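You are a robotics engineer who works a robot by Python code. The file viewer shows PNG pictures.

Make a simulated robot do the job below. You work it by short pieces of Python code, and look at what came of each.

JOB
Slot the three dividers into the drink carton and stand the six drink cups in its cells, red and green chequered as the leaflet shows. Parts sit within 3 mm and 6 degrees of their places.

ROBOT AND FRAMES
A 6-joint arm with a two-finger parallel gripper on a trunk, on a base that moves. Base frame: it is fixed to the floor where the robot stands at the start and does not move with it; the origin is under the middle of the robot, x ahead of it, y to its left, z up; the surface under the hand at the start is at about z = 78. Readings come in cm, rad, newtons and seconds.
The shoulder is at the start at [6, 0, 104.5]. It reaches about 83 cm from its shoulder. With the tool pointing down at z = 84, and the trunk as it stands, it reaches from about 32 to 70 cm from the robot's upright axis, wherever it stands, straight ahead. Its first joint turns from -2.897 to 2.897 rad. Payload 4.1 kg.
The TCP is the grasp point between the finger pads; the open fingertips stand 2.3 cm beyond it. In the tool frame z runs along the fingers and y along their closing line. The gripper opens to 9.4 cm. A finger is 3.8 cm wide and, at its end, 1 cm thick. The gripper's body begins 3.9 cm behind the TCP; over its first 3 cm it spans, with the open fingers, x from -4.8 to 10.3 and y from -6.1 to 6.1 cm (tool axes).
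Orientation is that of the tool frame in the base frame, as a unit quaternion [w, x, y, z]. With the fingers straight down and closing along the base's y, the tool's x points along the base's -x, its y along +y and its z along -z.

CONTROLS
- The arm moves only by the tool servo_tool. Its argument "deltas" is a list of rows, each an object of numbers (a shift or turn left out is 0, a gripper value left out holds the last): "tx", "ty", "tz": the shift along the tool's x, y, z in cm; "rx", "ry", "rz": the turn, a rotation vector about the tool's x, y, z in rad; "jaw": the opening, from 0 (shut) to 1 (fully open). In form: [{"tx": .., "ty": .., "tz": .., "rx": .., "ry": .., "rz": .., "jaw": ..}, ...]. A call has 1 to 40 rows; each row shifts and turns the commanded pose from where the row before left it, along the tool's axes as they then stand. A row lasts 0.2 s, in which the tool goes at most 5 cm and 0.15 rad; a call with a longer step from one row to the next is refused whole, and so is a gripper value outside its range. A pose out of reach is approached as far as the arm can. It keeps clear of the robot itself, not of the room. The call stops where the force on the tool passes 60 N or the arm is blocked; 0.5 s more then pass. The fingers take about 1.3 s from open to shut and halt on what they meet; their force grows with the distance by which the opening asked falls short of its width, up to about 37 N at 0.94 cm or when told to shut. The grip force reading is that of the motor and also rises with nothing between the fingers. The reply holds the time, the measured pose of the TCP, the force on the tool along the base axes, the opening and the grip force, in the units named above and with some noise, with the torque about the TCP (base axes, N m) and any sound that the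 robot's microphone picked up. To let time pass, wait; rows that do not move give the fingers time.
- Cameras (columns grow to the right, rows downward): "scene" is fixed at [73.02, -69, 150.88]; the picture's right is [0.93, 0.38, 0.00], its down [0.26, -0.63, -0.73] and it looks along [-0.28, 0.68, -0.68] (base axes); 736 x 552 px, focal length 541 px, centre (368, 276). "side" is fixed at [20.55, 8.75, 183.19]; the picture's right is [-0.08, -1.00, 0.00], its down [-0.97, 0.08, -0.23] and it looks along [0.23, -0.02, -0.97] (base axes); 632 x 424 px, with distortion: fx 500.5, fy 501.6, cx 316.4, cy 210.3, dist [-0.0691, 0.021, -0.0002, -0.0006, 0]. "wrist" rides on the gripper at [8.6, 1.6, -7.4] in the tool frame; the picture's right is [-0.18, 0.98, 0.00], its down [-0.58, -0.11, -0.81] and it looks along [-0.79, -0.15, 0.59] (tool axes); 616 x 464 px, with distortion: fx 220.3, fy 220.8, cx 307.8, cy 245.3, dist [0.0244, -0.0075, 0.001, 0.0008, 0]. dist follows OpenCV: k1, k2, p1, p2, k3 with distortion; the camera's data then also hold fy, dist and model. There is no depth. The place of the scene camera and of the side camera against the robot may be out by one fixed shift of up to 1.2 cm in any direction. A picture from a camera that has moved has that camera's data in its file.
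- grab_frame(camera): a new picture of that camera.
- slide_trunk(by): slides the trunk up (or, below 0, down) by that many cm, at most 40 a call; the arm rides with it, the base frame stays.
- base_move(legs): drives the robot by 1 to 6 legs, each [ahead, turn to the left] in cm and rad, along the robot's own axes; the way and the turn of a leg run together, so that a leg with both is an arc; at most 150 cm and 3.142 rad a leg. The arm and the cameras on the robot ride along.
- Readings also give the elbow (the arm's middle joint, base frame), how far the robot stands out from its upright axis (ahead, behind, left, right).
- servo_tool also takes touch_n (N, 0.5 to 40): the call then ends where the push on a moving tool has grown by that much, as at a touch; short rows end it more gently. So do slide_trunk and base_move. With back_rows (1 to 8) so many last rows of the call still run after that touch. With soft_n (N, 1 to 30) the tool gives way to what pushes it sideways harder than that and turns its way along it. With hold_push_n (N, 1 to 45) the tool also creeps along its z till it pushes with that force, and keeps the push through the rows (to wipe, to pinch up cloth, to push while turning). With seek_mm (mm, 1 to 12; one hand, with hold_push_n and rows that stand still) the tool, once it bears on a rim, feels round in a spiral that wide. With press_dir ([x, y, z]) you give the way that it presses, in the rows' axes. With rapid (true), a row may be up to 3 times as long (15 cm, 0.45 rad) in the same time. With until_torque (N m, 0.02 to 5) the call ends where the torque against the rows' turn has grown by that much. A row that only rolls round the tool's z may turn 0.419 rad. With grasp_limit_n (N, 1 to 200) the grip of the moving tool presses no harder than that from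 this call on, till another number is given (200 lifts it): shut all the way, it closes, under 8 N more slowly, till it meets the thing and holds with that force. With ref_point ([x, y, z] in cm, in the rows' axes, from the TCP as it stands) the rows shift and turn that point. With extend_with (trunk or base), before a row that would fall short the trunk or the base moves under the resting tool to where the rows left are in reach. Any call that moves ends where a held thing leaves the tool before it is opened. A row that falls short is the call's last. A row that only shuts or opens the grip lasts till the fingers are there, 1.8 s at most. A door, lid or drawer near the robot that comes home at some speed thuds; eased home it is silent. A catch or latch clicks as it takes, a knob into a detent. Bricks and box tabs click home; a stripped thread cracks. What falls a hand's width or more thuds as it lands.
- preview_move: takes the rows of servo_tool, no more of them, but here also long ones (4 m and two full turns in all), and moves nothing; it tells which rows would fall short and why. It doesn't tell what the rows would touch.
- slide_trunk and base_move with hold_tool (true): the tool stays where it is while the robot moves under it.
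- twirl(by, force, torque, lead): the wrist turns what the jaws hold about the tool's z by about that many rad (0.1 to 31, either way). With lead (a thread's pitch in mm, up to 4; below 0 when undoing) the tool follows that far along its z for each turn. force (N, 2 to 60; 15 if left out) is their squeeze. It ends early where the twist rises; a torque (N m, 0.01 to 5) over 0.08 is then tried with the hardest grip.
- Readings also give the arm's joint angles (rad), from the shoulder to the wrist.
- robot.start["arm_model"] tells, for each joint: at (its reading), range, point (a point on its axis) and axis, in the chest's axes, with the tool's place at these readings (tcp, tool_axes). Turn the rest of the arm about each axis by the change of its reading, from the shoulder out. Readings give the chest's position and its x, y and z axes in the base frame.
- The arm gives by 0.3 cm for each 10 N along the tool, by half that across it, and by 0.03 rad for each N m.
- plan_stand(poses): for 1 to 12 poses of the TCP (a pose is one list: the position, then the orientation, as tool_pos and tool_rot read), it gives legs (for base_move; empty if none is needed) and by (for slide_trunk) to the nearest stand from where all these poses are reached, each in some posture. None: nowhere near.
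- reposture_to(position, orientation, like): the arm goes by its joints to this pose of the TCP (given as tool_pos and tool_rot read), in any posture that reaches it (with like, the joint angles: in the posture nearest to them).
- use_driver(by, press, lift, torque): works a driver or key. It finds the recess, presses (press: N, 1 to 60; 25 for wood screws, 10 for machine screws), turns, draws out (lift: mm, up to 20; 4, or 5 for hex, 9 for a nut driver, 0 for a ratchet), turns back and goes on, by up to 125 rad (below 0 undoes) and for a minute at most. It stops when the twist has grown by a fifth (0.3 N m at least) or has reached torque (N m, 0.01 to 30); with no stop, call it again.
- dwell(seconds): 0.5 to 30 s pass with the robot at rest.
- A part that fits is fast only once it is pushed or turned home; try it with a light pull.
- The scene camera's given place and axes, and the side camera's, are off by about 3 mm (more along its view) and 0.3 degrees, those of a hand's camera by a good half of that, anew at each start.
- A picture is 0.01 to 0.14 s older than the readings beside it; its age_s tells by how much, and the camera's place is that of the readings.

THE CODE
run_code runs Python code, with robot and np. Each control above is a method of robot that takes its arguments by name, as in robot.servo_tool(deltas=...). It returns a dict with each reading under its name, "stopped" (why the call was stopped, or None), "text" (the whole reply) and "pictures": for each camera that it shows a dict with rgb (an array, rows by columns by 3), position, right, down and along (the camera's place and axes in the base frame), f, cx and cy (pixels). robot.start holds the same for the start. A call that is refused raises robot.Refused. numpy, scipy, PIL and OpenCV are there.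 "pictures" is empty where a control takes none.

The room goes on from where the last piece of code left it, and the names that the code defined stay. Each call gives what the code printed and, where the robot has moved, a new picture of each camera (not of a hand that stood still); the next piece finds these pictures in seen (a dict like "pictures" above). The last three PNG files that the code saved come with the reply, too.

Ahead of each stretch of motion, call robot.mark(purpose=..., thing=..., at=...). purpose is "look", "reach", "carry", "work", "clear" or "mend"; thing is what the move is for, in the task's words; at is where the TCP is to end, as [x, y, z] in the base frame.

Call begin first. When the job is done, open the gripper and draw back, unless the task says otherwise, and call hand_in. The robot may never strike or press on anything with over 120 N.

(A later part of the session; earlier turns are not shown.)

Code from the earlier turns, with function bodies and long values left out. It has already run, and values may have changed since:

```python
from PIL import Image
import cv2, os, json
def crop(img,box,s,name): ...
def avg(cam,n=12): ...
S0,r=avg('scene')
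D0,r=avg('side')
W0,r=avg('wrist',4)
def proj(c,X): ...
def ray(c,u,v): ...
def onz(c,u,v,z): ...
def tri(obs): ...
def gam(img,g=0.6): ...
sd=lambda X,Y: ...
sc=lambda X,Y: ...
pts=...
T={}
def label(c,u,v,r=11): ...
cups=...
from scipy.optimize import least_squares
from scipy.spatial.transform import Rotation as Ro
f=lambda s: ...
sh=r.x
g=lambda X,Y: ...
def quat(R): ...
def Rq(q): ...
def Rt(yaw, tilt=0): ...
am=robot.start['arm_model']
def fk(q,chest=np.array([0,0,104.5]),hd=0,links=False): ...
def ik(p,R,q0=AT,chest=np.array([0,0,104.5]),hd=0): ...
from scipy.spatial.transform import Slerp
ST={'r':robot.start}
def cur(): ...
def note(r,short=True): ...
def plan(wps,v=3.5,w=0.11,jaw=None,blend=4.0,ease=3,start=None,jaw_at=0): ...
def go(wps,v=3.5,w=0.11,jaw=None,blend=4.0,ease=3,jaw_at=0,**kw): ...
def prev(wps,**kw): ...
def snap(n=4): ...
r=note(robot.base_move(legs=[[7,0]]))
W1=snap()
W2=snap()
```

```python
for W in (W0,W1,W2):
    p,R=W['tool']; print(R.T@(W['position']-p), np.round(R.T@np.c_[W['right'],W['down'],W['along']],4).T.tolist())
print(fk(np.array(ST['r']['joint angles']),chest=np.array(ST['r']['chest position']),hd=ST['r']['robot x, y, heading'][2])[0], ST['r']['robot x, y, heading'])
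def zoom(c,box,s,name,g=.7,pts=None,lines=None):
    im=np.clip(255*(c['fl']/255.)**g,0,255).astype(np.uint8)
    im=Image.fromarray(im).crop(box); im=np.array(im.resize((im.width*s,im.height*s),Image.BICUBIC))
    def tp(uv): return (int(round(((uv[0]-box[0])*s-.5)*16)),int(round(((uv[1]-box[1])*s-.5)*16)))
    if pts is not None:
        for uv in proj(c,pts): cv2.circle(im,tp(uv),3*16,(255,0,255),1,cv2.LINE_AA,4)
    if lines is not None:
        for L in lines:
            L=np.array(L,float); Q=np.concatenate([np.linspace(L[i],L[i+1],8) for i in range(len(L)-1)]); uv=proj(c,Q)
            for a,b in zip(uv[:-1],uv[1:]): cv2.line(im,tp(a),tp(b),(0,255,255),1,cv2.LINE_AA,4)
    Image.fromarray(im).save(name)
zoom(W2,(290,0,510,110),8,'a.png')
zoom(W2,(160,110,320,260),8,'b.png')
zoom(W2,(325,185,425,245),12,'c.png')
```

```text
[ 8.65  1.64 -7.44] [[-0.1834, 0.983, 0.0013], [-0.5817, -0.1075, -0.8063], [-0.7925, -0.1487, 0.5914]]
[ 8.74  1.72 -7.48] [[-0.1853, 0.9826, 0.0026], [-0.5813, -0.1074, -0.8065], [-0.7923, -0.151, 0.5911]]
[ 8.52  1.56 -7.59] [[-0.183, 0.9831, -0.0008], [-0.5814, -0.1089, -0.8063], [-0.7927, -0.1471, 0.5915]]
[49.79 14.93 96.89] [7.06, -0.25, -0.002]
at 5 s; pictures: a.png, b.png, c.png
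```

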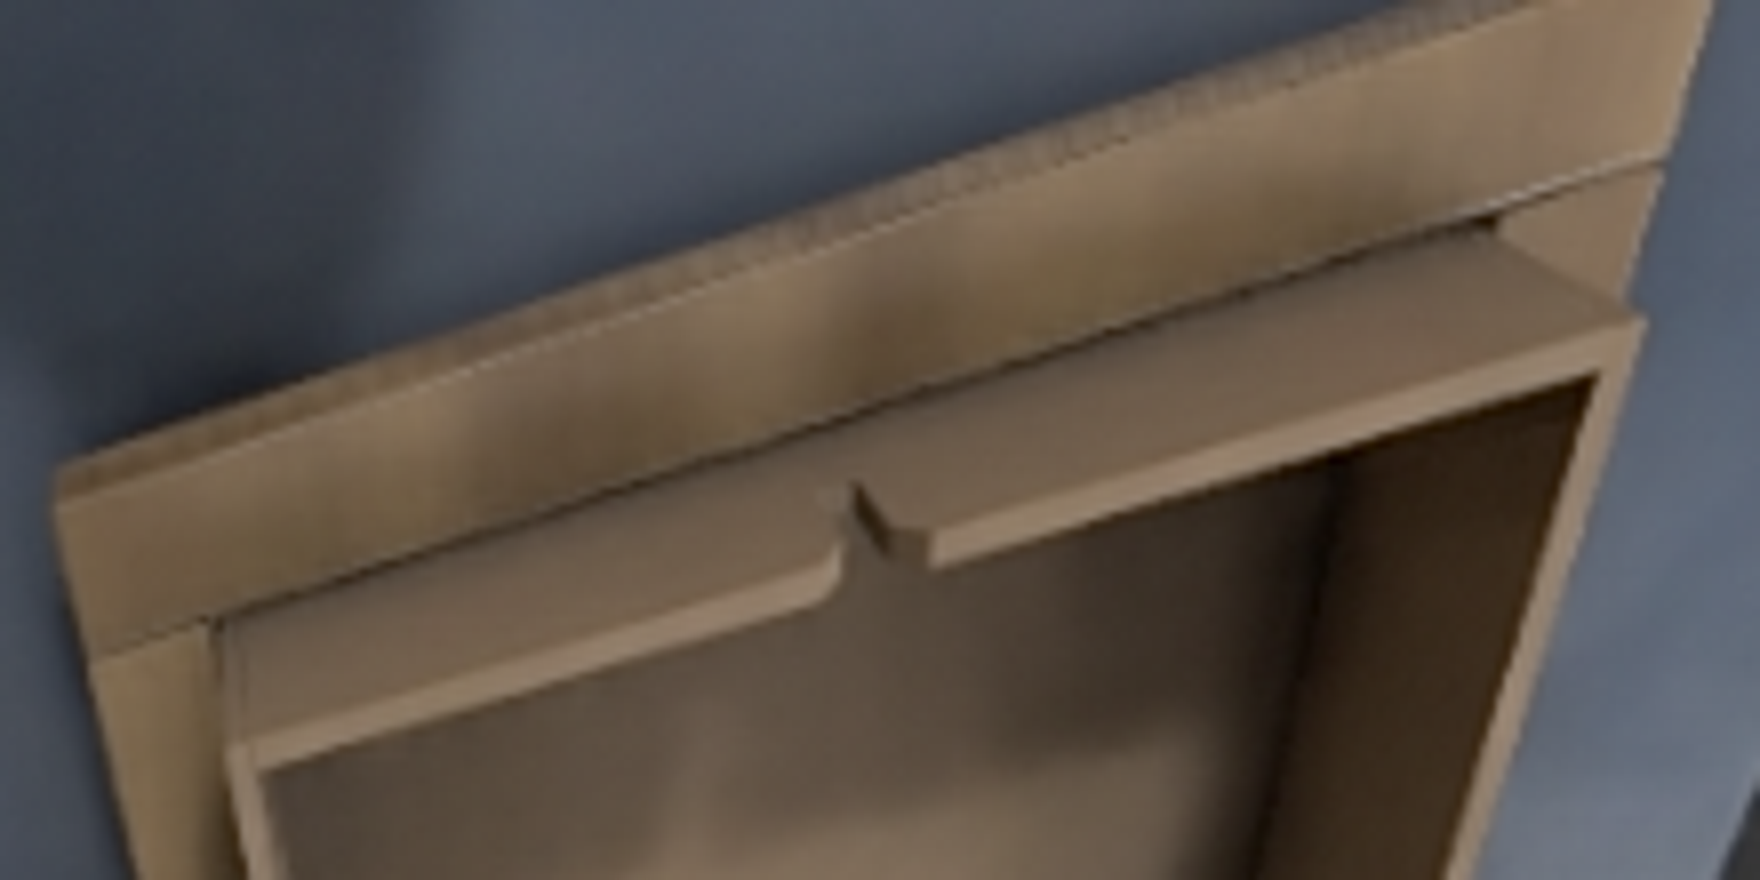

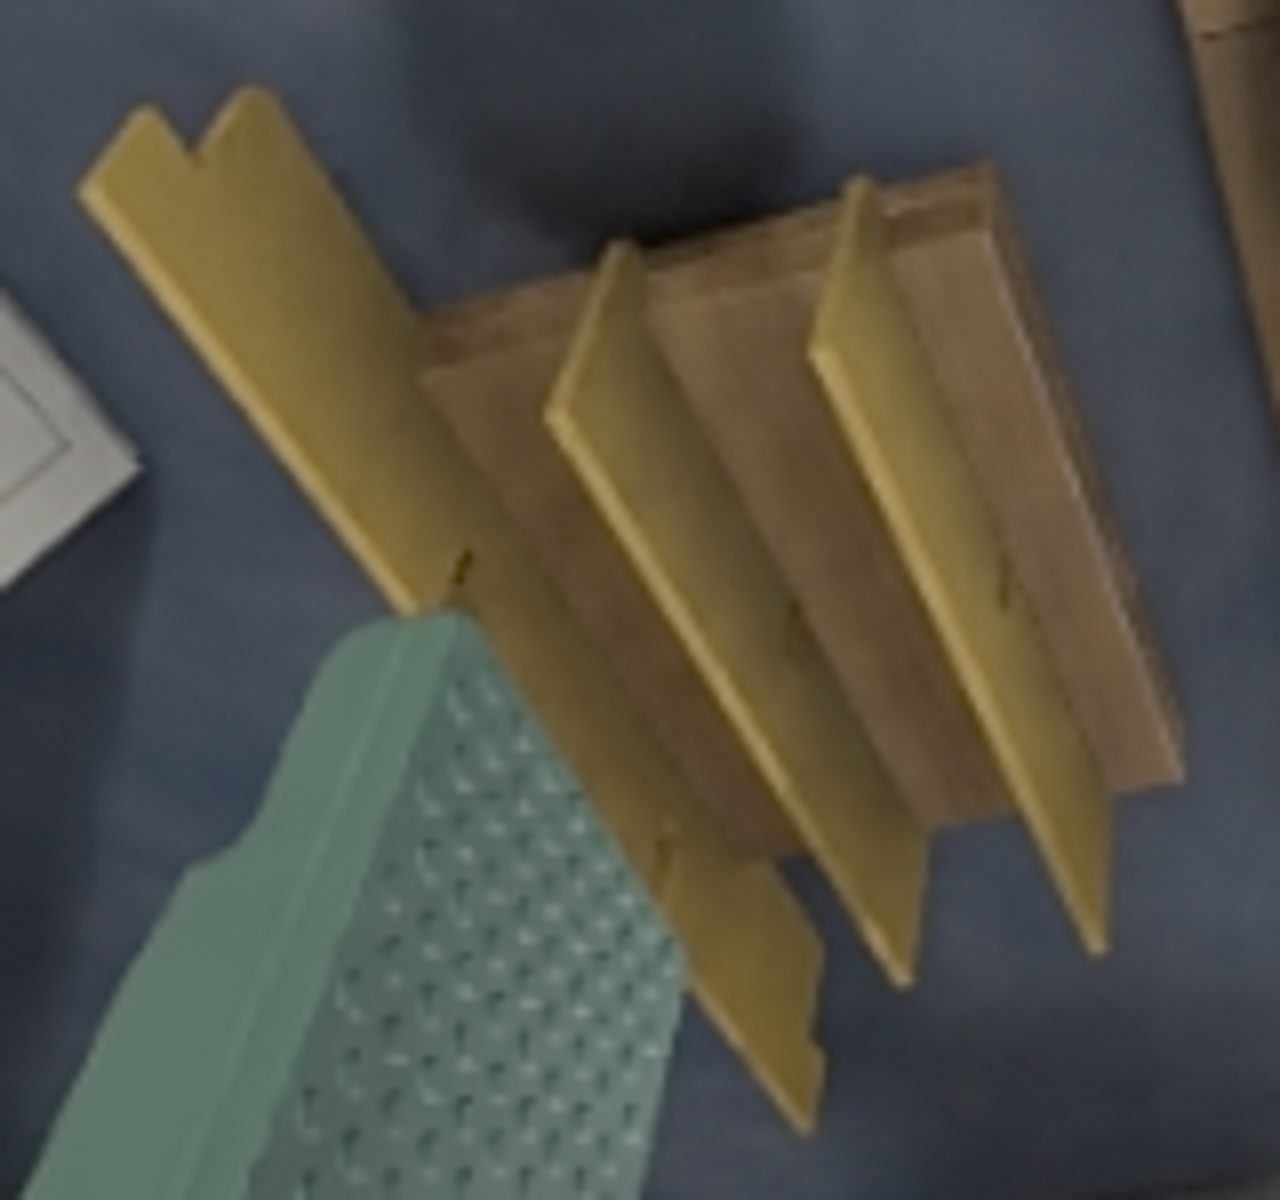

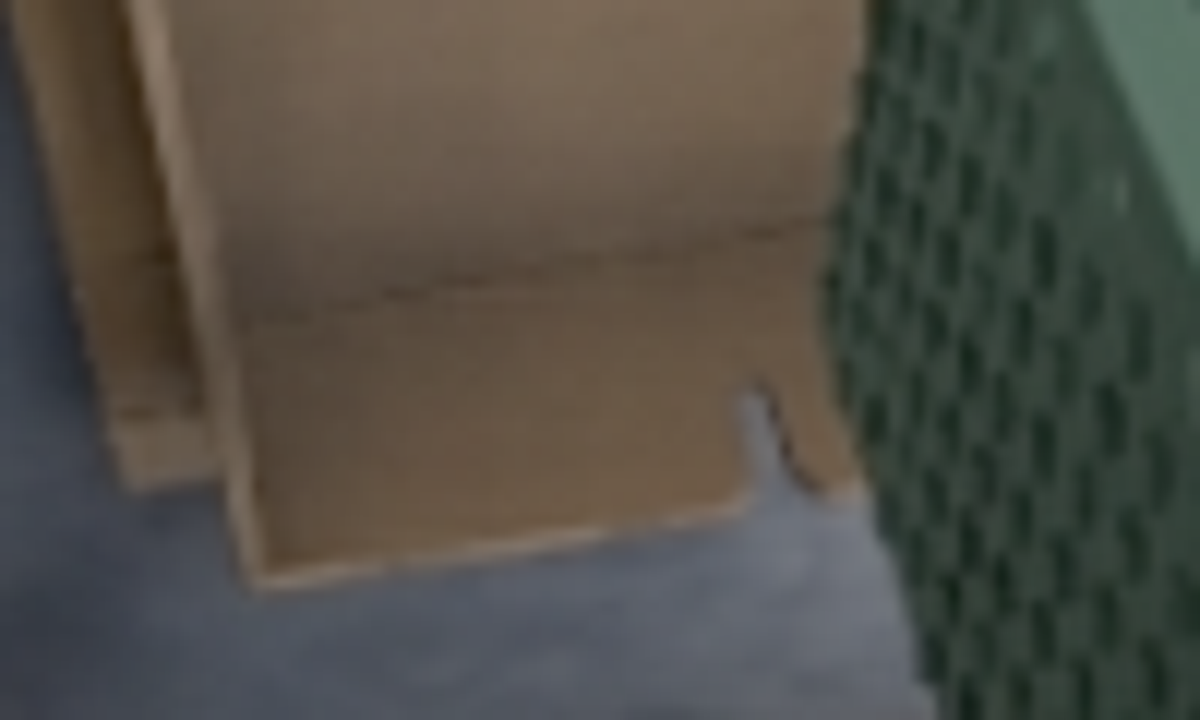

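```python
from scipy.ndimage import map_coordinates, gaussian_filter1d
p,R=np.array([36.52,-22.70,105.96]),np.array(am['tool_axes']).T
CT=R.T@(W0['position']-p); CR=R.T@np.c_[W0['right'],W0['down'],W0['along']]
def toolof(c):
    A=np.c_[c['right'],c['down'],c['along']]; U,_,V=np.linalg.svd(A@CR.T); R=U@V
    return c['position']-R@CT,R
for W in (W0,W1,W2): print(toolof(W)[0],W['tool'][0])
def corr(c,t,rv):
    A=np.c_[c['right'],c['down'],c['along']]; B=A@Ro.from_rotvec(rv).as_matrix()
    q=dict(c); q['position']=c['position']+t; q['right'],q['down'],q['along']=B.T; return q
def fix(c,X):
    if c['rgb'].shape[1]==616: return corr(c,toolof(c)[1]@X['wt'],X['wr'])
    if c['rgb'].shape[1]==736: return corr(c,X['sh']+X['st'],X['sr'])
    return corr(c,X['sh']+X['dt'],X['dr'])
def rays(c,uv):
    uv=np.atleast_2d(uv); x=(uv[:,0]-c['cx'])/c['f']; y=(uv[:,1]-c['cy'])/c.get('fy',c['f'])
    if 'dist' in c:
        k1,k2,p1,p2,k3=c['dist']; x0,y0=x,y
        for i in range(12):
            r2=x*x+y*y; d=1+k1*r2+k2*r2*r2+k3*r2**3
            x,y=(x0-(2*p1*x*y+p2*(r2+2*x*x)))/d,(y0-(p1*(r2+2*y*y)+2*p2*x*y))/d
    return x[:,None]*c['right']+y[:,None]*c['down']+c['along']
def circ(C,r,n=48):
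    a=np.linspace(0,2*np.pi,n,endpoint=False); return np.array(C)+r*np.c_[np.cos(a),np.sin(a),0*a]
def samp(ch,uv): return map_coordinates(ch,[uv[...,1]-.5,uv[...,0]-.5],order=3,mode='nearest')
def label_edge(c,craw,C,r=1.7,rng=None,n=48):
    """white label outline: points in pixels"""
    u0=proj(c,circ(C,r,n)); cc=proj(c,C)[0]; d=u0-cc; L=np.linalg.norm(d,axis=1)
    ch=craw['fl'].min(2); s=np.linspace(0.72,1.38,67)
    uv=cc+d[:,None,:]*s[None,:,None]; val=samp(ch,uv); out=[]
    for i in range(n):
        g=-gaussian_filter1d(val[i],2,order=1); 
        hi=np.percentile(val,90)
        k=[j for j in range(3,64) if g[j]>=g[j-1] and g[j]>=g[j+1] and g[j]>0.5*g.max() and val[i,j:].max()<0.85*hi]
        if k and val[i].max()>0.8*hi and 2<uv[i,k[0],0]<craw['fl'].shape[1]-2 and 2<uv[i,k[0],1]: out.append(uv[i,k[0]])
    return np.array(out)
def circ_res(c,uv,C,r):
    d=rays(c,uv); Q=c['position']+d*((C[2]-c['position'][2])/d[:,2])[:,None]; e=Q-C; e/=np.linalg.norm(e,axis=1)[:,None]
    P0=C+r*e; tg=np.c_[-e[:,1],e[:,0],0*e[:,0]]
    a=proj(c,P0); b=proj(c,P0+0.01*tg)-a; b/=np.linalg.norm(b,axis=1)[:,None]
    return (uv-a)[:,0]*b[:,1]-(uv-a)[:,1]*b[:,0]
X={'wt':np.zeros(3),'wr':np.zeros(3),'sh':sh.copy(),'st':np.zeros(3),'sr':np.zeros(3),'dt':np.zeros(3),'dr':np.zeros(3),
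 'car':np.array([42.4,24.3,0.,82.5]),'cdim':np.array([19.5,13.0,0.3]),'L':np.array([63.3,24,0,83.1]),'m':np.array([59.4,24,0,83.1]),'n':np.array([55.6,24,0,83.1]),'dl':np.array([20.5,12.35]),'cz':np.array([85.0]),'rl':np.array([1.7])}
for k in cups: X[k]=(T[k]+sh)[:2]
def cupC(X,k): return np.r_[X[k],X['cz']]
def loc(f,a,b,dz=0):
    c,s=np.cos(f[2]),np.sin(f[2]); return np.array([f[0]+c*a-s*b,f[1]+s*a+c*b,f[3]+dz])
def mp(X,name):
    L,W,t=X['cdim']
    if name[0] in 'ci' and name[1]=='_':
        d=t if name[0]=='i' else 0
        return loc(X['car'],(W/2-d)*(1 if name[2]=='f' else -1),(L/2-d)*(1 if name[3]=='l' else -1))
    if name.startswith('slot'): return loc(X['car'],0,(L/2-t/2)*(1 if name[-1]=='l' else -1))
    if name[0] in 'Lmn': return loc(X[name[0]],0,X['dl'][0 if name[0]=='L' else 1]/2*(1 if name[2]=='l' else -1))
OB=[]
for k,(a,b) in pts.items():
    if k.startswith('jig'): continue
    OB.append((D0,k,sd(*a)[1:],0.7))
    if k!='L_r': OB.append((S0,k,sc(*b)[1:],0.7))
A_=lambda x,y:(290+x/8,y/8);B_=lambda x,y:(160+x/8,110+y/8);C_=lambda x,y:(325+x/12,185+y/12)
for k,uv in {'c_fr':A_(228,742),'i_fr':A_(262,770),'c_nr':A_(1648,315),'i_nr':A_(1597,374),'slot_r':A_(869,568),'c_fl':C_(248,595),'i_fl':C_(268,568),'slot_l':C_(780,508),
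  'L_r':B_(88,190),'L_l':B_(808,1132),'m_r':B_(555,413),'m_l':B_(903,987),'n_r':B_(820,352),'n_l':B_(1098,953)}.items(): OB.append((W2,k,uv,0.4))
vis=[(S0,k) for k in cups]+[(D0,k) for k in cups]+[(W0,k) for k in('R_near','G_rack','R_right','G_right')]+[(W1,k) for k in('R_near','G_rack','R_right','G_right')]+[(W2,'G_rack')]
CE=[]
def edges():
    CE.clear()
    for c,k in vis:
        e=label_edge(fix(c,X),c,cupC(X,k),X['rl'][0])
        if len(e)>10: CE.append((c,k,e))
PRI={'wt':.2,'wr':.003,'sh':1.0,'st':.3,'sr':.005,'dt':.3,'dr':.005}
EXTRA=[]
def solve(verbose=True):
    keys=list(X); sz=[len(X[k]) for k in keys]
    def un(v): 
        o={};i=0
        for k,s in zip(keys,sz): o[k]=v[i:i+s];i+=s
        return o
    def res(v):
        Y=un(v); cache={}
        def F(c):
            if id(c) not in cache: cache[id(c)]=fix(c,Y)
            return cache[id(c)]
        r=[Y[k]/s for k,s in PRI.items()]
        for c,k,uv,s in OB: r.append((proj(F(c),mp(Y,k))[0]-uv)/s)
        for c,k,e in CE: r.append(circ_res(F(c),e,cupC(Y,k),Y['rl'][0])/0.8)
        for f in EXTRA: r.append(f(Y,F))
        return np.concatenate(r)
    s=least_squares(res,np.concatenate([X[k] for k in keys]),loss='soft_l1',x_scale='jac')
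    X.update(un(s.x)); sd_=un(np.sqrt(np.diag(np.linalg.inv(s.jac.T@s.jac))))
    if verbose:
        for k in keys: print(k,np.round(X[k],4).tolist(),'+-',np.round(sd_[k],3).tolist())
        print([(k,c['rgb'].shape[1],np.round(proj(fix(c,X),mp(X,k))[0]-uv,1).tolist()) for c,k,uv,s in OB if np.linalg.norm(proj(fix(c,X),mp(X,k))[0]-uv)>0.9])
        print([(k,c['rgb'].shape[1],len(e),round(float(np.median(np.abs(circ_res(fix(c,X),e,cupC(X,k),X['rl'][0])))),2)) for c,k,e in CE])
edges();solve(False);edges();solve()
```

```text
[ 36.52 -22.7  105.96] [ 36.54 -22.71 105.97]
[ 43.61 -22.52 105.97] [ 43.72 -22.58 105.94]
[49.66 15.08 96.98] [49.6  14.97 96.84]
wt [-0.0246, -0.0138, -0.0241] +- [0.07, 0.071, 0.201]
wr [-0.0015, 0.0013, -0.0057] +- [0.002, 0.002, 0.001]
sh [0.5014, 0.3409, -1.063] +- [0.307, 0.295, 0.408]
st [0.0025, 0.1734, 0.1583] +- [0.267, 0.284, 0.307]
sr [0.0027, -0.0078, -0.0017] +- [0.002, 0.002, 0.002]
dt [0.0382, -0.1324, -0.2822] +- [0.272, 0.277, 0.347]
dr [-0.0042, -0.0008, -0.0034] +- [0.003, 0.002, 0.002]
car [42.1322, 23.8546, -0.0075, 83.0898] +- [0.064, 0.1, 0.002, 0.23]
cdim [19.3891, 12.9475, 0.3136] +- [0.099, 0.07, 0.018]
L [62.8322, 23.7707, -0.0067, 83.5412] +- [0.132, 0.143, 0.005, 0.257]
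m [59.0267, 23.7362, -0.0097, 83.5982] +- [0.106, 0.131, 0.006, 0.244]
n [55.2817, 23.8492, -0.0043, 83.5359] +- [0.094, 0.132, 0.006, 0.247]
dl [20.2618, 12.2408] +- [0.134, 0.078]
cz [85.2399] +- [0.214]
rl [1.7327] +- [0.006]
R_far [71.4875, 32.9037] +- [0.126, 0.144]
G_rack [55.7508, 9.426] +- [0.072, 0.071]
G_leaf [62.5101, -2.1326] +- [0.089, 0.082]
R_near [45.8638, 3.5125] +- [0.05, 0.056]
R_right [52.5101, -26.5749] +- [0.086, 0.074]
G_right [58.7123, -36.3922] +- [0.11, 0.095]
[('c_fl', 632, [-0.8, -0.5]), ('c_nl', 736, [-0.4, -0.9]), ('slot_r', 632, [0.4, -1.3]), ('slot_l', 632, [-0.0, -1.7]), ('slot_r', 616, [1.1, -0.1])]
[('R_far', 736, 46, 0.08), ('G_rack', 736, 46, 0.09), ('G_leaf', 736, 48, 0.09), ('R_near', 736, 47, 0.1), ('R_right', 736, 48, 0.1), ('G_right', 736, 48, 0.12), ('R_far', 632, 48, 0.07), ('G_rack', 632, 48, 0.08), ('G_leaf', 632, 47, 0.06), ('R_near', 632, 48, 0.09), ('R_right', 632, 48, 0.07), ('G_right', 632, 48, 0.08), ('R_near', 616, 48, 0.16), ('G_rack', 616, 48, 0.1), ('R_right', 616, 48, 0.1), ('G_right', 616, 47, 0.09), ('R_near', 616, 48, 0.04), ('G_rack', 616, 48, 0.09), ('R_right', 616, 48, 0.11), ('G_right', 616, 48, 0.07), ('G_rack', 616, 48, 0.04)]
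at 5 s; pictures: none, as the robot has not moved
```

```python
def onplane(c,uv,p0,n):
    d=rays(c,np.array(uv,float))[0]; return c['position']+d*((np.array(p0)-c['position'])@n)/(d@n)
def nx(f): return np.array([np.cos(f[2]),np.sin(f[2]),0])
def ny(f): return np.array([-np.sin(f[2]),np.cos(f[2]),0])
w=fix(W2,X)
for nm,uv in [('tab bottom',(148,108)),('inner',(197,160)),('bottom',(250,92)),('slot bottom',(468,552))]: print(nm,onplane(w,B_(*uv),loc(X['L'],0,0),nx(X['L'])))
print('short bottom',onplane(w,B_(620,243),loc(X['m'],0,0),nx(X['m'])),onplane(w,B_(860,178),loc(X['n'],0,0),nx(X['n'])))
print('notch bottom',onplane(w,C_(755,385),mp(X,'i_fl'),ny(X['car'])),onplane(w,A_(855,483),mp(X,'c_fr'),ny(X['car'])),onplane(w,A_(820,493),mp(X,'c_fr'),ny(X['car'])))
print('notch mouth',onplane(w,A_(928,530),mp(X,'c_fr'),ny(X['car'])),onplane(w,A_(803,567),mp(X,'c_fr'),ny(X['car'])),onplane(w,A_(893,530),mp(X,'c_fr'),ny(X['car'])))
print('floor',onplane(w,C_(400,293),mp(X,'i_fl'),ny(X['car'])),onplane(w,A_(1300,660),mp(X,'i_nr'),nx(X['car'])))
print('rack top',tri([(w,*B_(1183,778)),(fix(S0,X),*sc(958,372)[1:])]))
robot.mark(purpose='reach',thing='long divider',at=[62.83,23.77,83.6])
go([([62.83,23.77,92],Rt(89.6)),([62.83,23.77,88],Rt(89.6))],jaw=0.27,v=3.0)
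W3=snap();print(toolof(W3)[0])
def top(f,l,t=0.15): return [loc(f,-t,-l/2),loc(f,t,-l/2),loc(f,t,l/2),loc(f,-t,l/2),loc(f,-t,-l/2)]
def model_lines(): return [top(X['L'],X['dl'][0]),top(X['m'],X['dl'][1]),top(X['n'],X['dl'][1]),[mp(X,k) for k in('c_fl','c_fr','c_nr','c_nl','c_fl')]]
zoom(fix(W3,X),(150,0,616,300),4,'a.png',lines=model_lines())
```

```text
tab bottom [62.76 13.65 81.51]
inner [62.77 14.43 81.28]
bottom [62.77 14.51 79.27]
slot bottom [62.81 20.58 81.4 ]
short bottom [58.97 17.68 79.26] [55.26 17.79 79.04]
notch bottom [42.13 33.24 81.32] [41.89 14.16 81.29] [42.23 14.16 81.27]
notch mouth [41.6  14.16 83.02] [42.75 14.16 82.99] [41.86 14.16 82.76]
floor [46.16 33.21 78.67] [35.93 18.27 78.58]
rack top (array([53.47, 29.09, 80.26]), [np.float64(0.06042535109076361), np.float64(0.06042535109074695)])
t 7.3 pos [63.02, 23.59, 88.08] yaw 89.35 tilt 0.41 roll 0.08 F [0.4, 0.3, -0.4] Tq [0.03, -0.03, 0.02] gap 2.46 ff 0.1 q [-0.442, 0.85, 0.0, 1.342, -0.007, 0.956, -1.112] chest [7.22, 0.08, 104.48] stopped None
    ["joints allow a turn about the tool's z of: [4.014, -1.745]"]
[63.09 23.64 88.12]
at 7 s; pictures: scene, wrist, side, a.png
```

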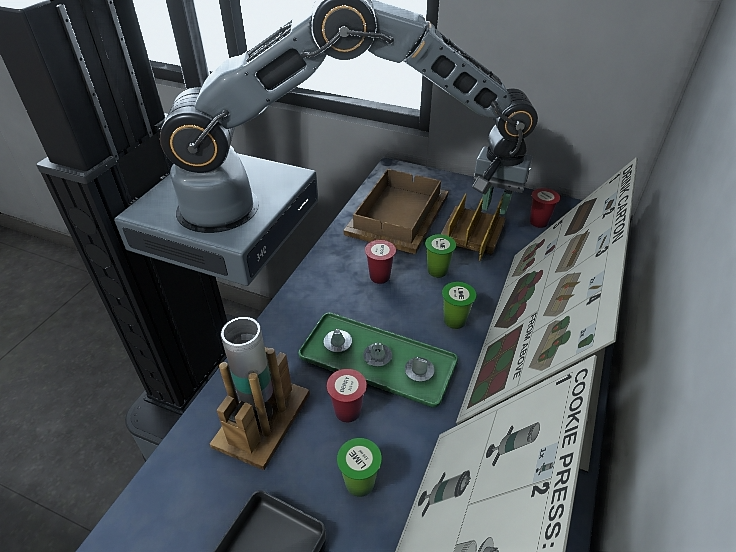

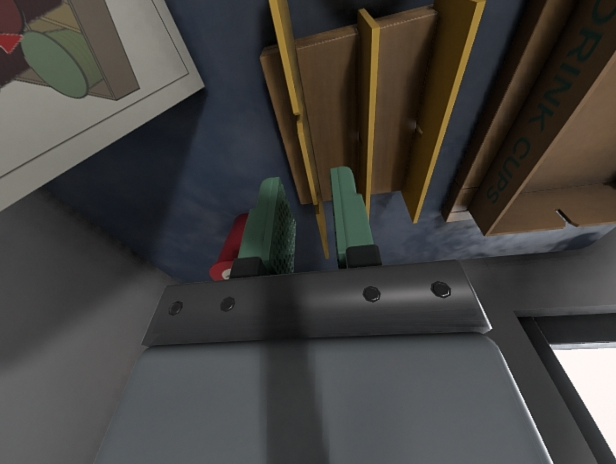

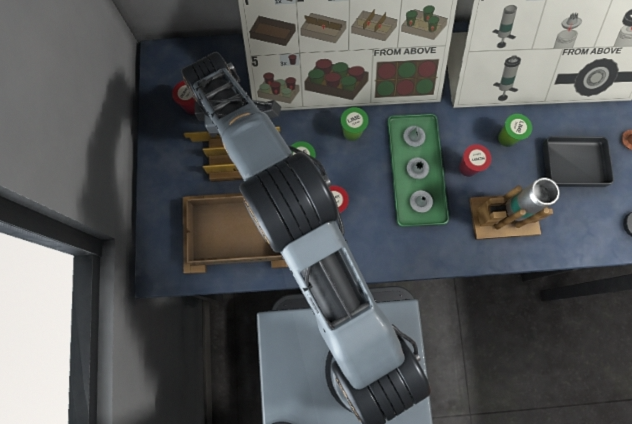

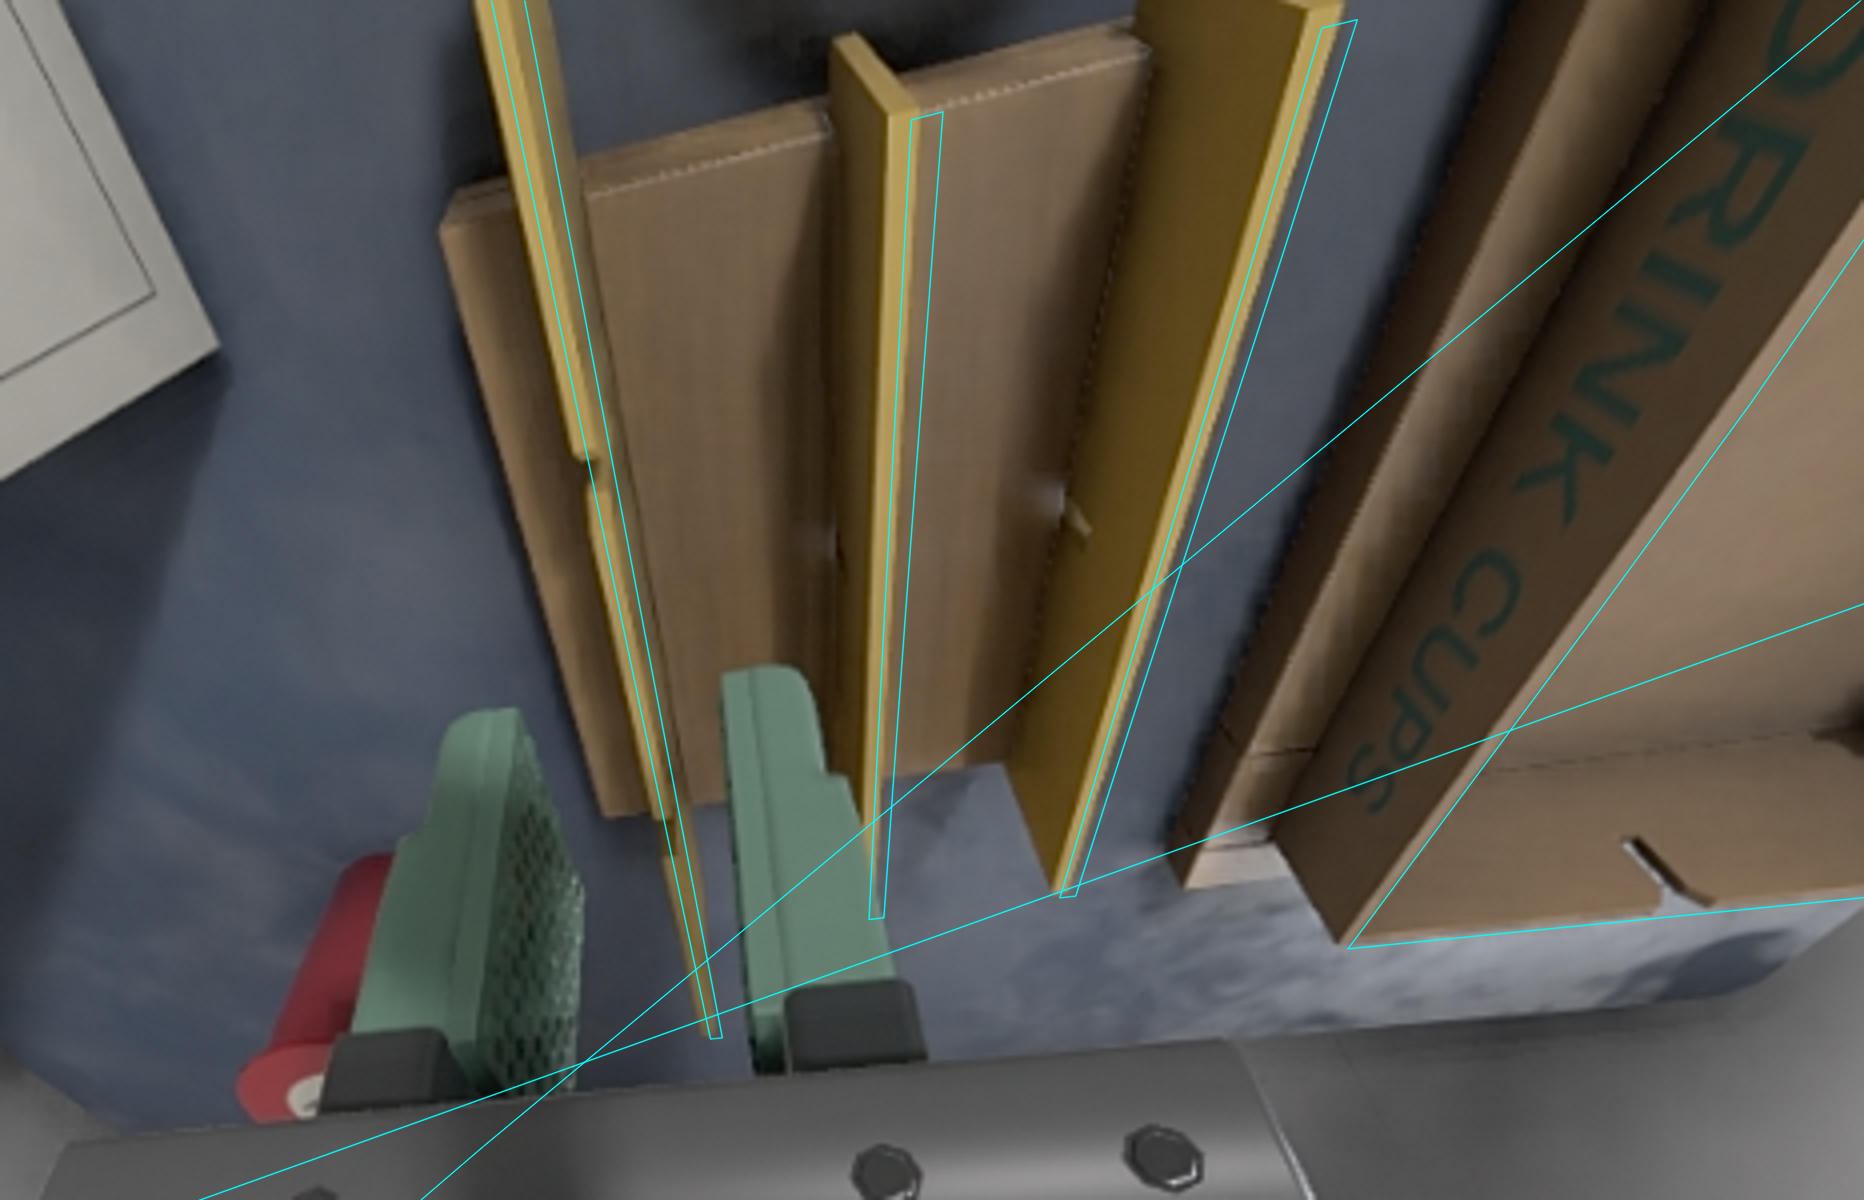

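```python
D_=lambda x,y:(150+x/4,y/4); E_=lambda x,y:(130+x/4,130+y/4)
for k,uv in {'m_r':(903,110),'n_r':(1324,5),'n_l':(1060,890),'L_l':(705,1033),'c_fl':(1345,943),'slot_l':(1686,903)}.items(): OB.append((W3,k,D_(*uv),0.4))
# per-view pose noise for wrist pictures
VIEWS={}
def addview(n,c): VIEWS[id(c)]=n; X[n+'t']=np.zeros(3);X[n+'r']=np.zeros(3);PRI[n+'t']=0.06;PRI[n+'r']=0.0015
for n,c in (('W0',W0),('W1',W1),('W2',W2),('W3',W3)): addview(n,c)
def fix(c,X):
    if c['rgb'].shape[1]==616:
        n=VIEWS.get(id(c)); t=X[n+'t'] if n else 0; r=X[n+'r'] if n else 0
        return corr(c,toolof(c)[1]@X['wt']+t,X['wr']+r)
    if c['rgb'].shape[1]==736: return corr(c,X['sh']+X['st'],X['sr'])
    return corr(c,X['sh']+X['dt'],X['dr'])
def toolcam(X,img=None):
    c=dict(img or W0); c['position']=CT.copy(); c['right'],c['down'],c['along']=CR.T
    return corr(c,X['wt'],X['wr'])
X['scr']=np.array([3.0,-4.5,2.4,4.0]);X['tip']=np.array([1.85,2.2,0.0]);X['sp']=np.array([3.15])
def hand_res(Y,F):
    c=toolcam(Y); x0,z0,y1,y2=Y['scr']; xf,zf,dy=Y['tip']
    P_=[[x0,-y2,z0],[x0,-y1,z0],[x0,y1,z0],[x0,y2,z0]]+[[xf,s*(g/2+dy),zf] for g in(9.43,2.46) for s in(-1,1)]
    uv=[E_(183,712),E_(390,696),E_(967,655),E_(1243,637),E_(352,228),E_(1092,108),D_(517,709),D_(723,676)]
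    return np.r_[((proj(c,P_)-uv)/0.5).ravel(),(xf-1.85)/.08,(zf-2.22)/.08,dy/.05]
def line_res(c,A,B,uv):
    n=np.cross(A-c['position'],B-c['position']);n/=np.linalg.norm(n); d=rays(c,np.array(uv,float)); return d@n/np.linalg.norm(d,axis=1)*c['f']
def w3_res(Y,F):
    c=F(W3)
    return np.r_[line_res(c,mp(Y,'L_l'),mp(Y,'L_r'),[D_(493,0),D_(579,450),D_(598,495),D_(658,810)])/.4,
      line_res(c,mp(Y,'m_l'),mp(Y,'m_r'),[D_(872,800),D_(887,450)])/.4,
      (proj(c,[loc(Y['L'],0,-Y['sp'][0]),loc(Y['L'],0,Y['sp'][0])])-[D_(589,474),D_(665,838)]).ravel()/.7]
EXTRA[:]=[hand_res,w3_res]
solve();print(hand_res(X,None))
```

```text
wt [0.0152, -0.1337, -0.0396] +- [0.068, 0.029, 0.095]
wr [-0.0003, -0.0031, -0.0027] +- [0.002, 0.002, 0.001]
sh [0.3833, 0.0436, -0.8316] +- [0.306, 0.258, 0.342]
st [-0.0562, -0.07, 0.1449] +- [0.271, 0.253, 0.294]
sr [0.002, -0.0036, 0.0016] +- [0.002, 0.002, 0.002]
dt [0.0914, 0.0743, -0.2413] +- [0.281, 0.257, 0.324]
dr [-0.0032, -0.0009, 0.0016] +- [0.003, 0.002, 0.002]
car [42.3498, 23.8578, -0.0135, 82.9558] +- [0.064, 0.087, 0.003, 0.135]
cdim [19.4612, 12.9896, 0.3106] +- [0.077, 0.058, 0.019]
L [63.1923, 23.6473, -0.0168, 83.3815] +- [0.067, 0.121, 0.003, 0.15]
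m [59.3488, 23.7008, -0.012, 83.3992] +- [0.059, 0.097, 0.004, 0.138]
n [55.5496, 23.7465, -0.01, 83.4301] +- [0.058, 0.093, 0.004, 0.128]
dl [20.3502, 12.2842] +- [0.128, 0.064]
cz [85.1181] +- [0.125]
rl [1.7405] +- [0.005]
R_far [71.8904, 32.8041] +- [0.091, 0.134]
G_rack [55.946, 9.2908] +- [0.059, 0.073]
G_leaf [62.6797, -2.3456] +- [0.078, 0.077]
R_near [45.9899, 3.4105] +- [0.052, 0.06]
R_right [52.5029, -26.8396] +- [0.091, 0.07]
G_right [58.6776, -36.7287] +- [0.114, 0.089]
W0t [-0.0141, 0.0224, 0.0114] +- [0.051, 0.055, 0.046]
W0r [0.0001, -0.0001, 0.0001] +- [0.001, 0.001, 0.001]
W1t [0.0155, -0.0341, -0.0025] +- [0.049, 0.057, 0.044]
W1r [-0.0003, 0.0001, -0.0003] +- [0.001, 0.001, 0.001]
W2t [0.0047, -0.0168, -0.0378] +- [0.048, 0.049, 0.053]
W2r [0.0002, -0.0012, -0.0002] +- [0.001, 0.002, 0.001]
W3t [-0.0073, 0.027, 0.0282] +- [0.053, 0.056, 0.054]
W3r [-0.0001, 0.0007, 0.0001] +- [0.001, 0.002, 0.001]
scr [2.641, -4.9168, 2.1687, 3.9415] +- [0.093, 0.092, 0.032, 0.056]
tip [1.8292, 2.222, 0.1098] +- [0.065, 0.075, 0.027]
sp [3.3744] +- [0.056]
[('c_nl', 736, [-0.4, -1.0]), ('slot_r', 632, [0.4, -1.2]), ('slot_l', 632, [0.0, -1.8]), ('slot_r', 616, [1.1, -0.1]), ('c_fl', 616, [-1.3, -0.1])]
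[('R_far', 736, 46, 0.11), ('G_rack', 736, 46, 0.09), ('G_leaf', 736, 48, 0.11), ('R_near', 736, 47, 0.11), ('R_right', 736, 48, 0.1), ('G_right', 736, 48, 0.11), ('R_far', 632, 48, 0.05), ('G_rack', 632, 48, 0.07), ('G_leaf', 632, 47, 0.05), ('R_near', 632, 48, 0.07), ('R_right', 632, 48, 0.07), ('G_right', 632, 48, 0.08), ('R_near', 616, 48, 0.07), ('G_rack', 616, 48, 0.09), ('R_right', 616, 48, 0.07), ('G_right', 616, 47, 0.08), ('R_near', 616, 48, 0.08), ('G_rack', 616, 48, 0.07), ('R_right', 616, 48, 0.07), ('G_right', 616, 48, 0.07), ('G_rack', 616, 48, 0.05)]
[-0.07  0.23  0.09  0.23  0.06 -0.11 -0.08 -0.28 -0.12 -0.34  0.32  0.32  0.3  -0.12 -0.6   0.05 -0.26  0.02  2.2 ]
at 7 s; pictures: none, as the robot has not moved
```

```python
def sync(c):
    """best estimate of the tool pose: camera pose and reading"""
    p,R=toolof(c); pr,Rr=np.array(ST['r']['tool_pos'],float),Rq(ST['r']['tool_rot'])
    ST['est']=(ST['r']['time_s'],0.7*p+0.3*pr,R@Ro.from_rotvec(0.3*Ro.from_matrix(R.T@Rr).as_rotvec()).as_matrix())
def cur():
    r=ST['r']
    if 'est' in ST and ST['est'][0]==r['time_s']: return ST['est'][1].copy(),ST['est'][2].copy()
    return np.array(r['tool_pos'],float),Rq(r['tool_rot'])
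def ypr(R): return np.array([np.degrees(np.arctan2(-R[0,1],R[1,1])),np.degrees(np.arcsin(R[2,0])),np.degrees(np.arcsin(R[2,1]))])
def look(n=3):
    c=snap(n); sync(c); p,R=toolof(c); print('  cam-pose',p,ypr(R)); return c
sync(W3);print(cur()[0],ypr(cur()[1]),ypr(toolof(W3)[1]))
go([([63.19,23.65,83.5],Rt(89.1))],v=1.8,ease=2)
W4=look()
w=fix(W4,X)
zoom(w,(150,0,616,300),4,'a.png',lines=model_lines()[:3])
```

```text
[63.07 23.63 88.11] [89.31  0.38  0.05] [89.29  0.37  0.04]
t 8.7 pos [63.29, 23.9, 83.26] yaw 89.35 tilt -0.24 roll -0.08 F [-0.3, -0.1, 0.3] Tq [0.0, 0.01, -0.01] gap 2.46 ff 0.0 q [-0.442, 0.942, 0.0, 1.326, 0.003, 0.869, -1.117] chest [7.21, 0.08, 104.48] stopped None
    ["joints allow a turn about the tool's z of: [4.014, -1.745]"]
  cam-pose [63.31 24.04 83.43] [89.3  -0.2  -0.13]
at 9 s; pictures: scene, wrist, side, a.png
```

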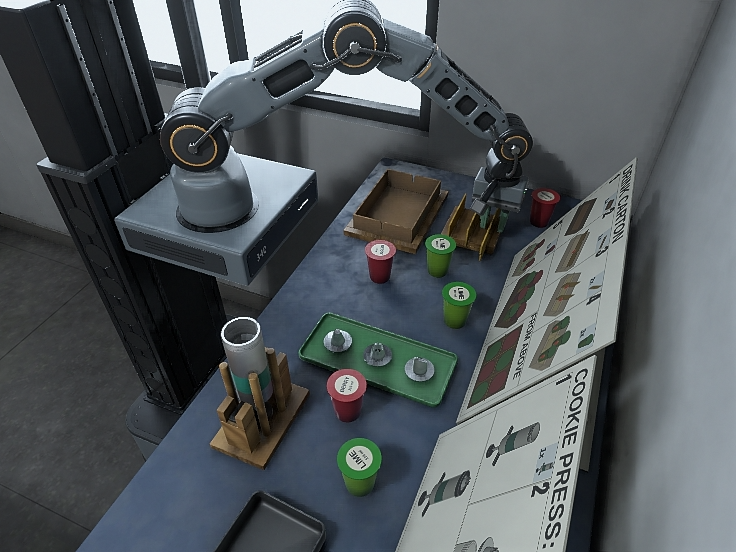

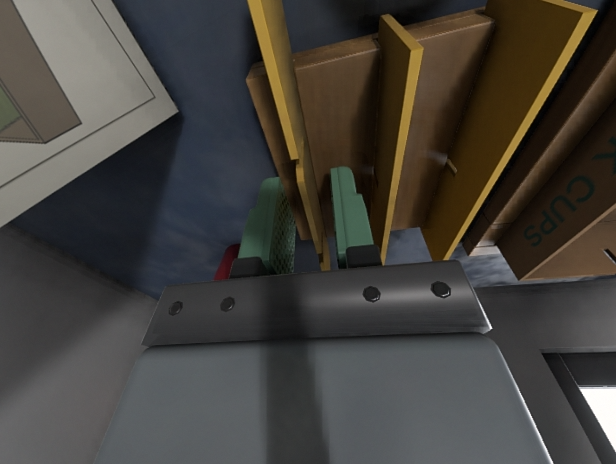

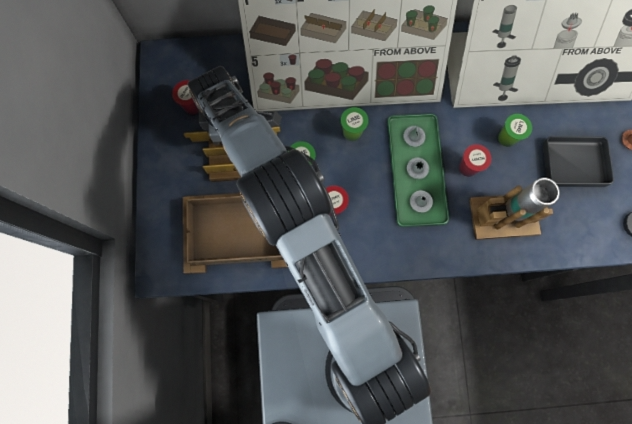

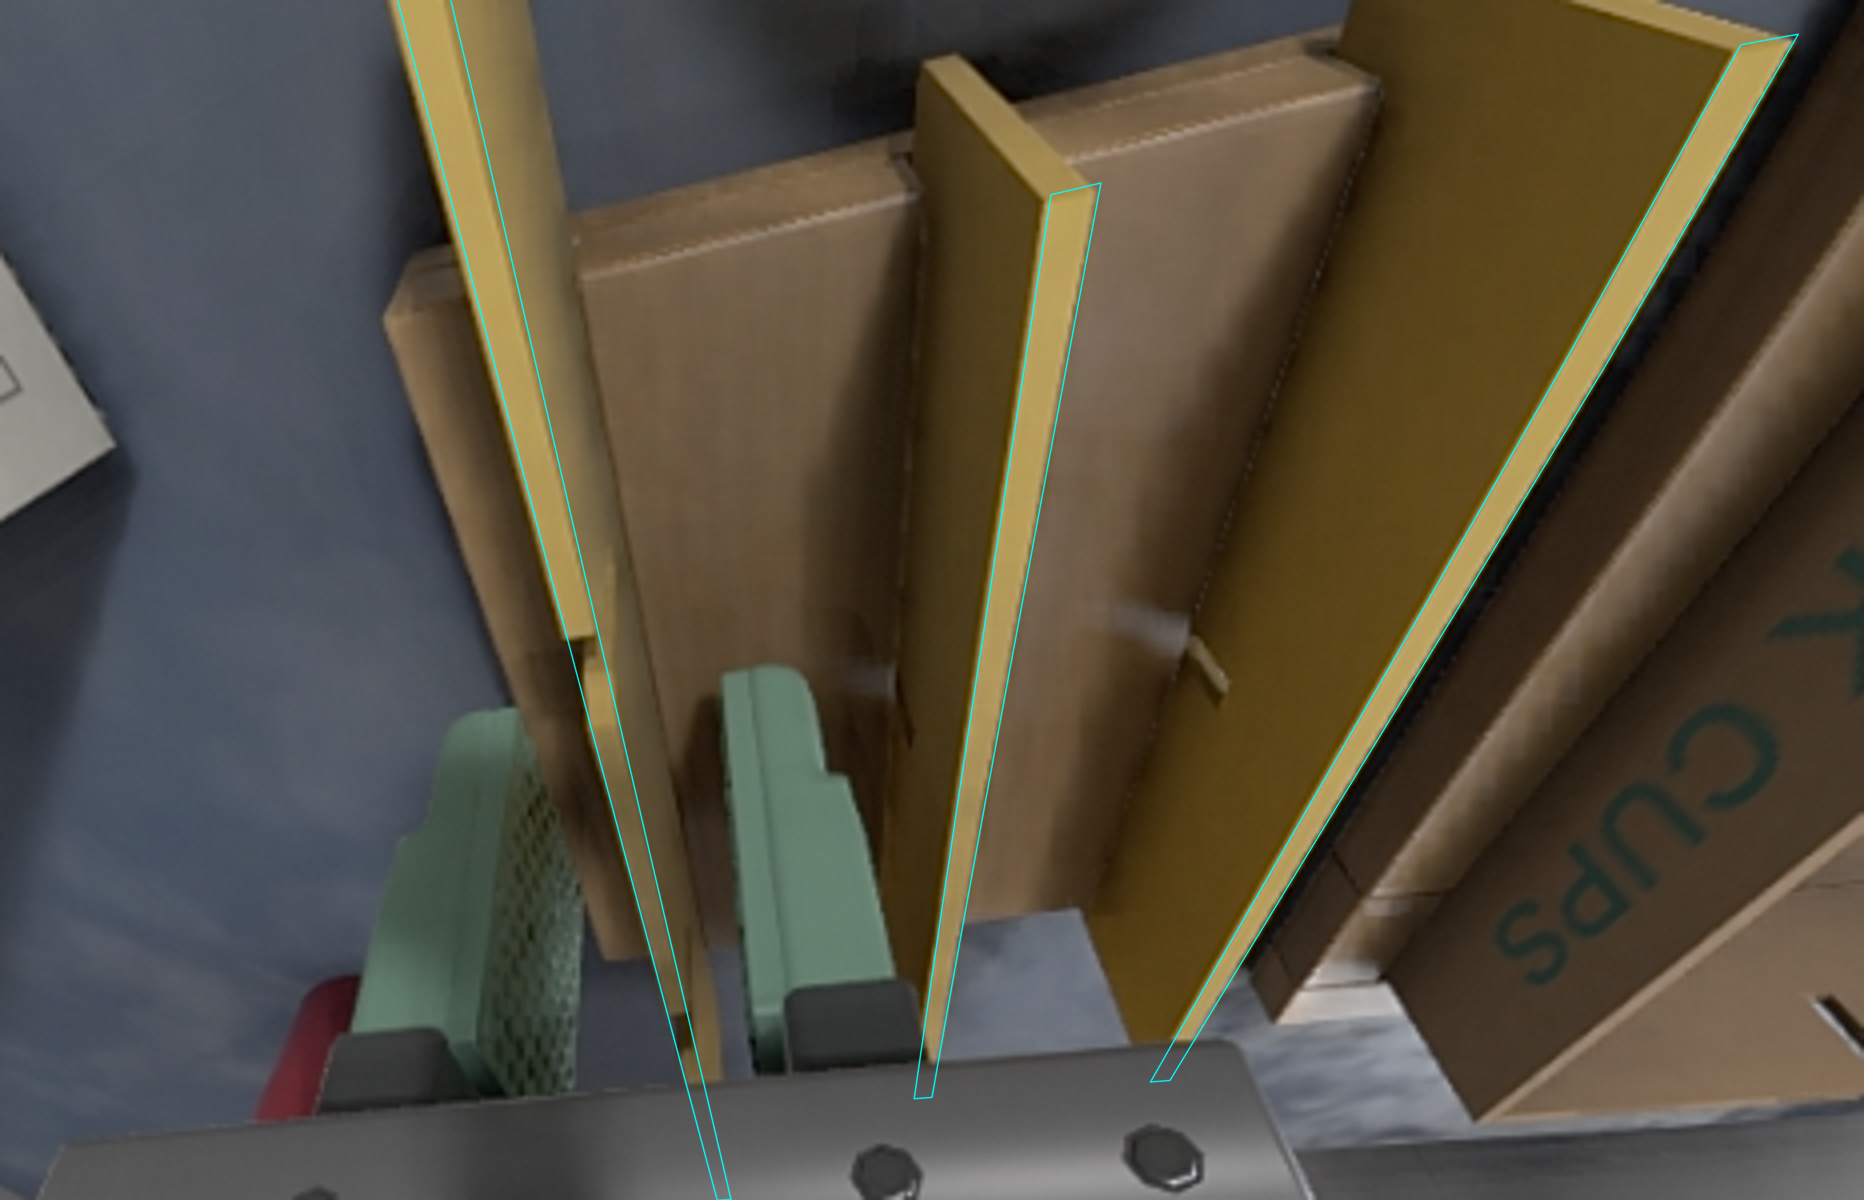

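```python
r=note(robot.servo_tool(deltas=[{'ty':0.1,'jaw':0.12},{'jaw':0.0},{},{}],grasp_limit_n=25))
W5=look()
zoom(fix(W5,X),(150,0,616,300),4,'a.png',lines=model_lines()[:3])
```

```text
t 11.1 pos [63.2, 23.83, 83.45] yaw 89.35 tilt -0.24 roll -0.08 F [-0.1, -0.5, 0.9] Tq [0.0, -0.04, 0.0] gap 0.23 ff 22.4 q [-0.442, 0.937, 0.0, 1.332, 0.003, 0.869, -1.117] chest [7.22, 0.08, 104.48] stopped None
    ['mean force: [-0.14, 0.29, 0.4]', "joints allow a turn about the tool's z of: [4.014, -1.745]"]
  cam-pose [63.2  23.9  83.49] [89.2  -0.24 -0.17]
at 11 s; pictures: scene, wrist, side, a.png
```

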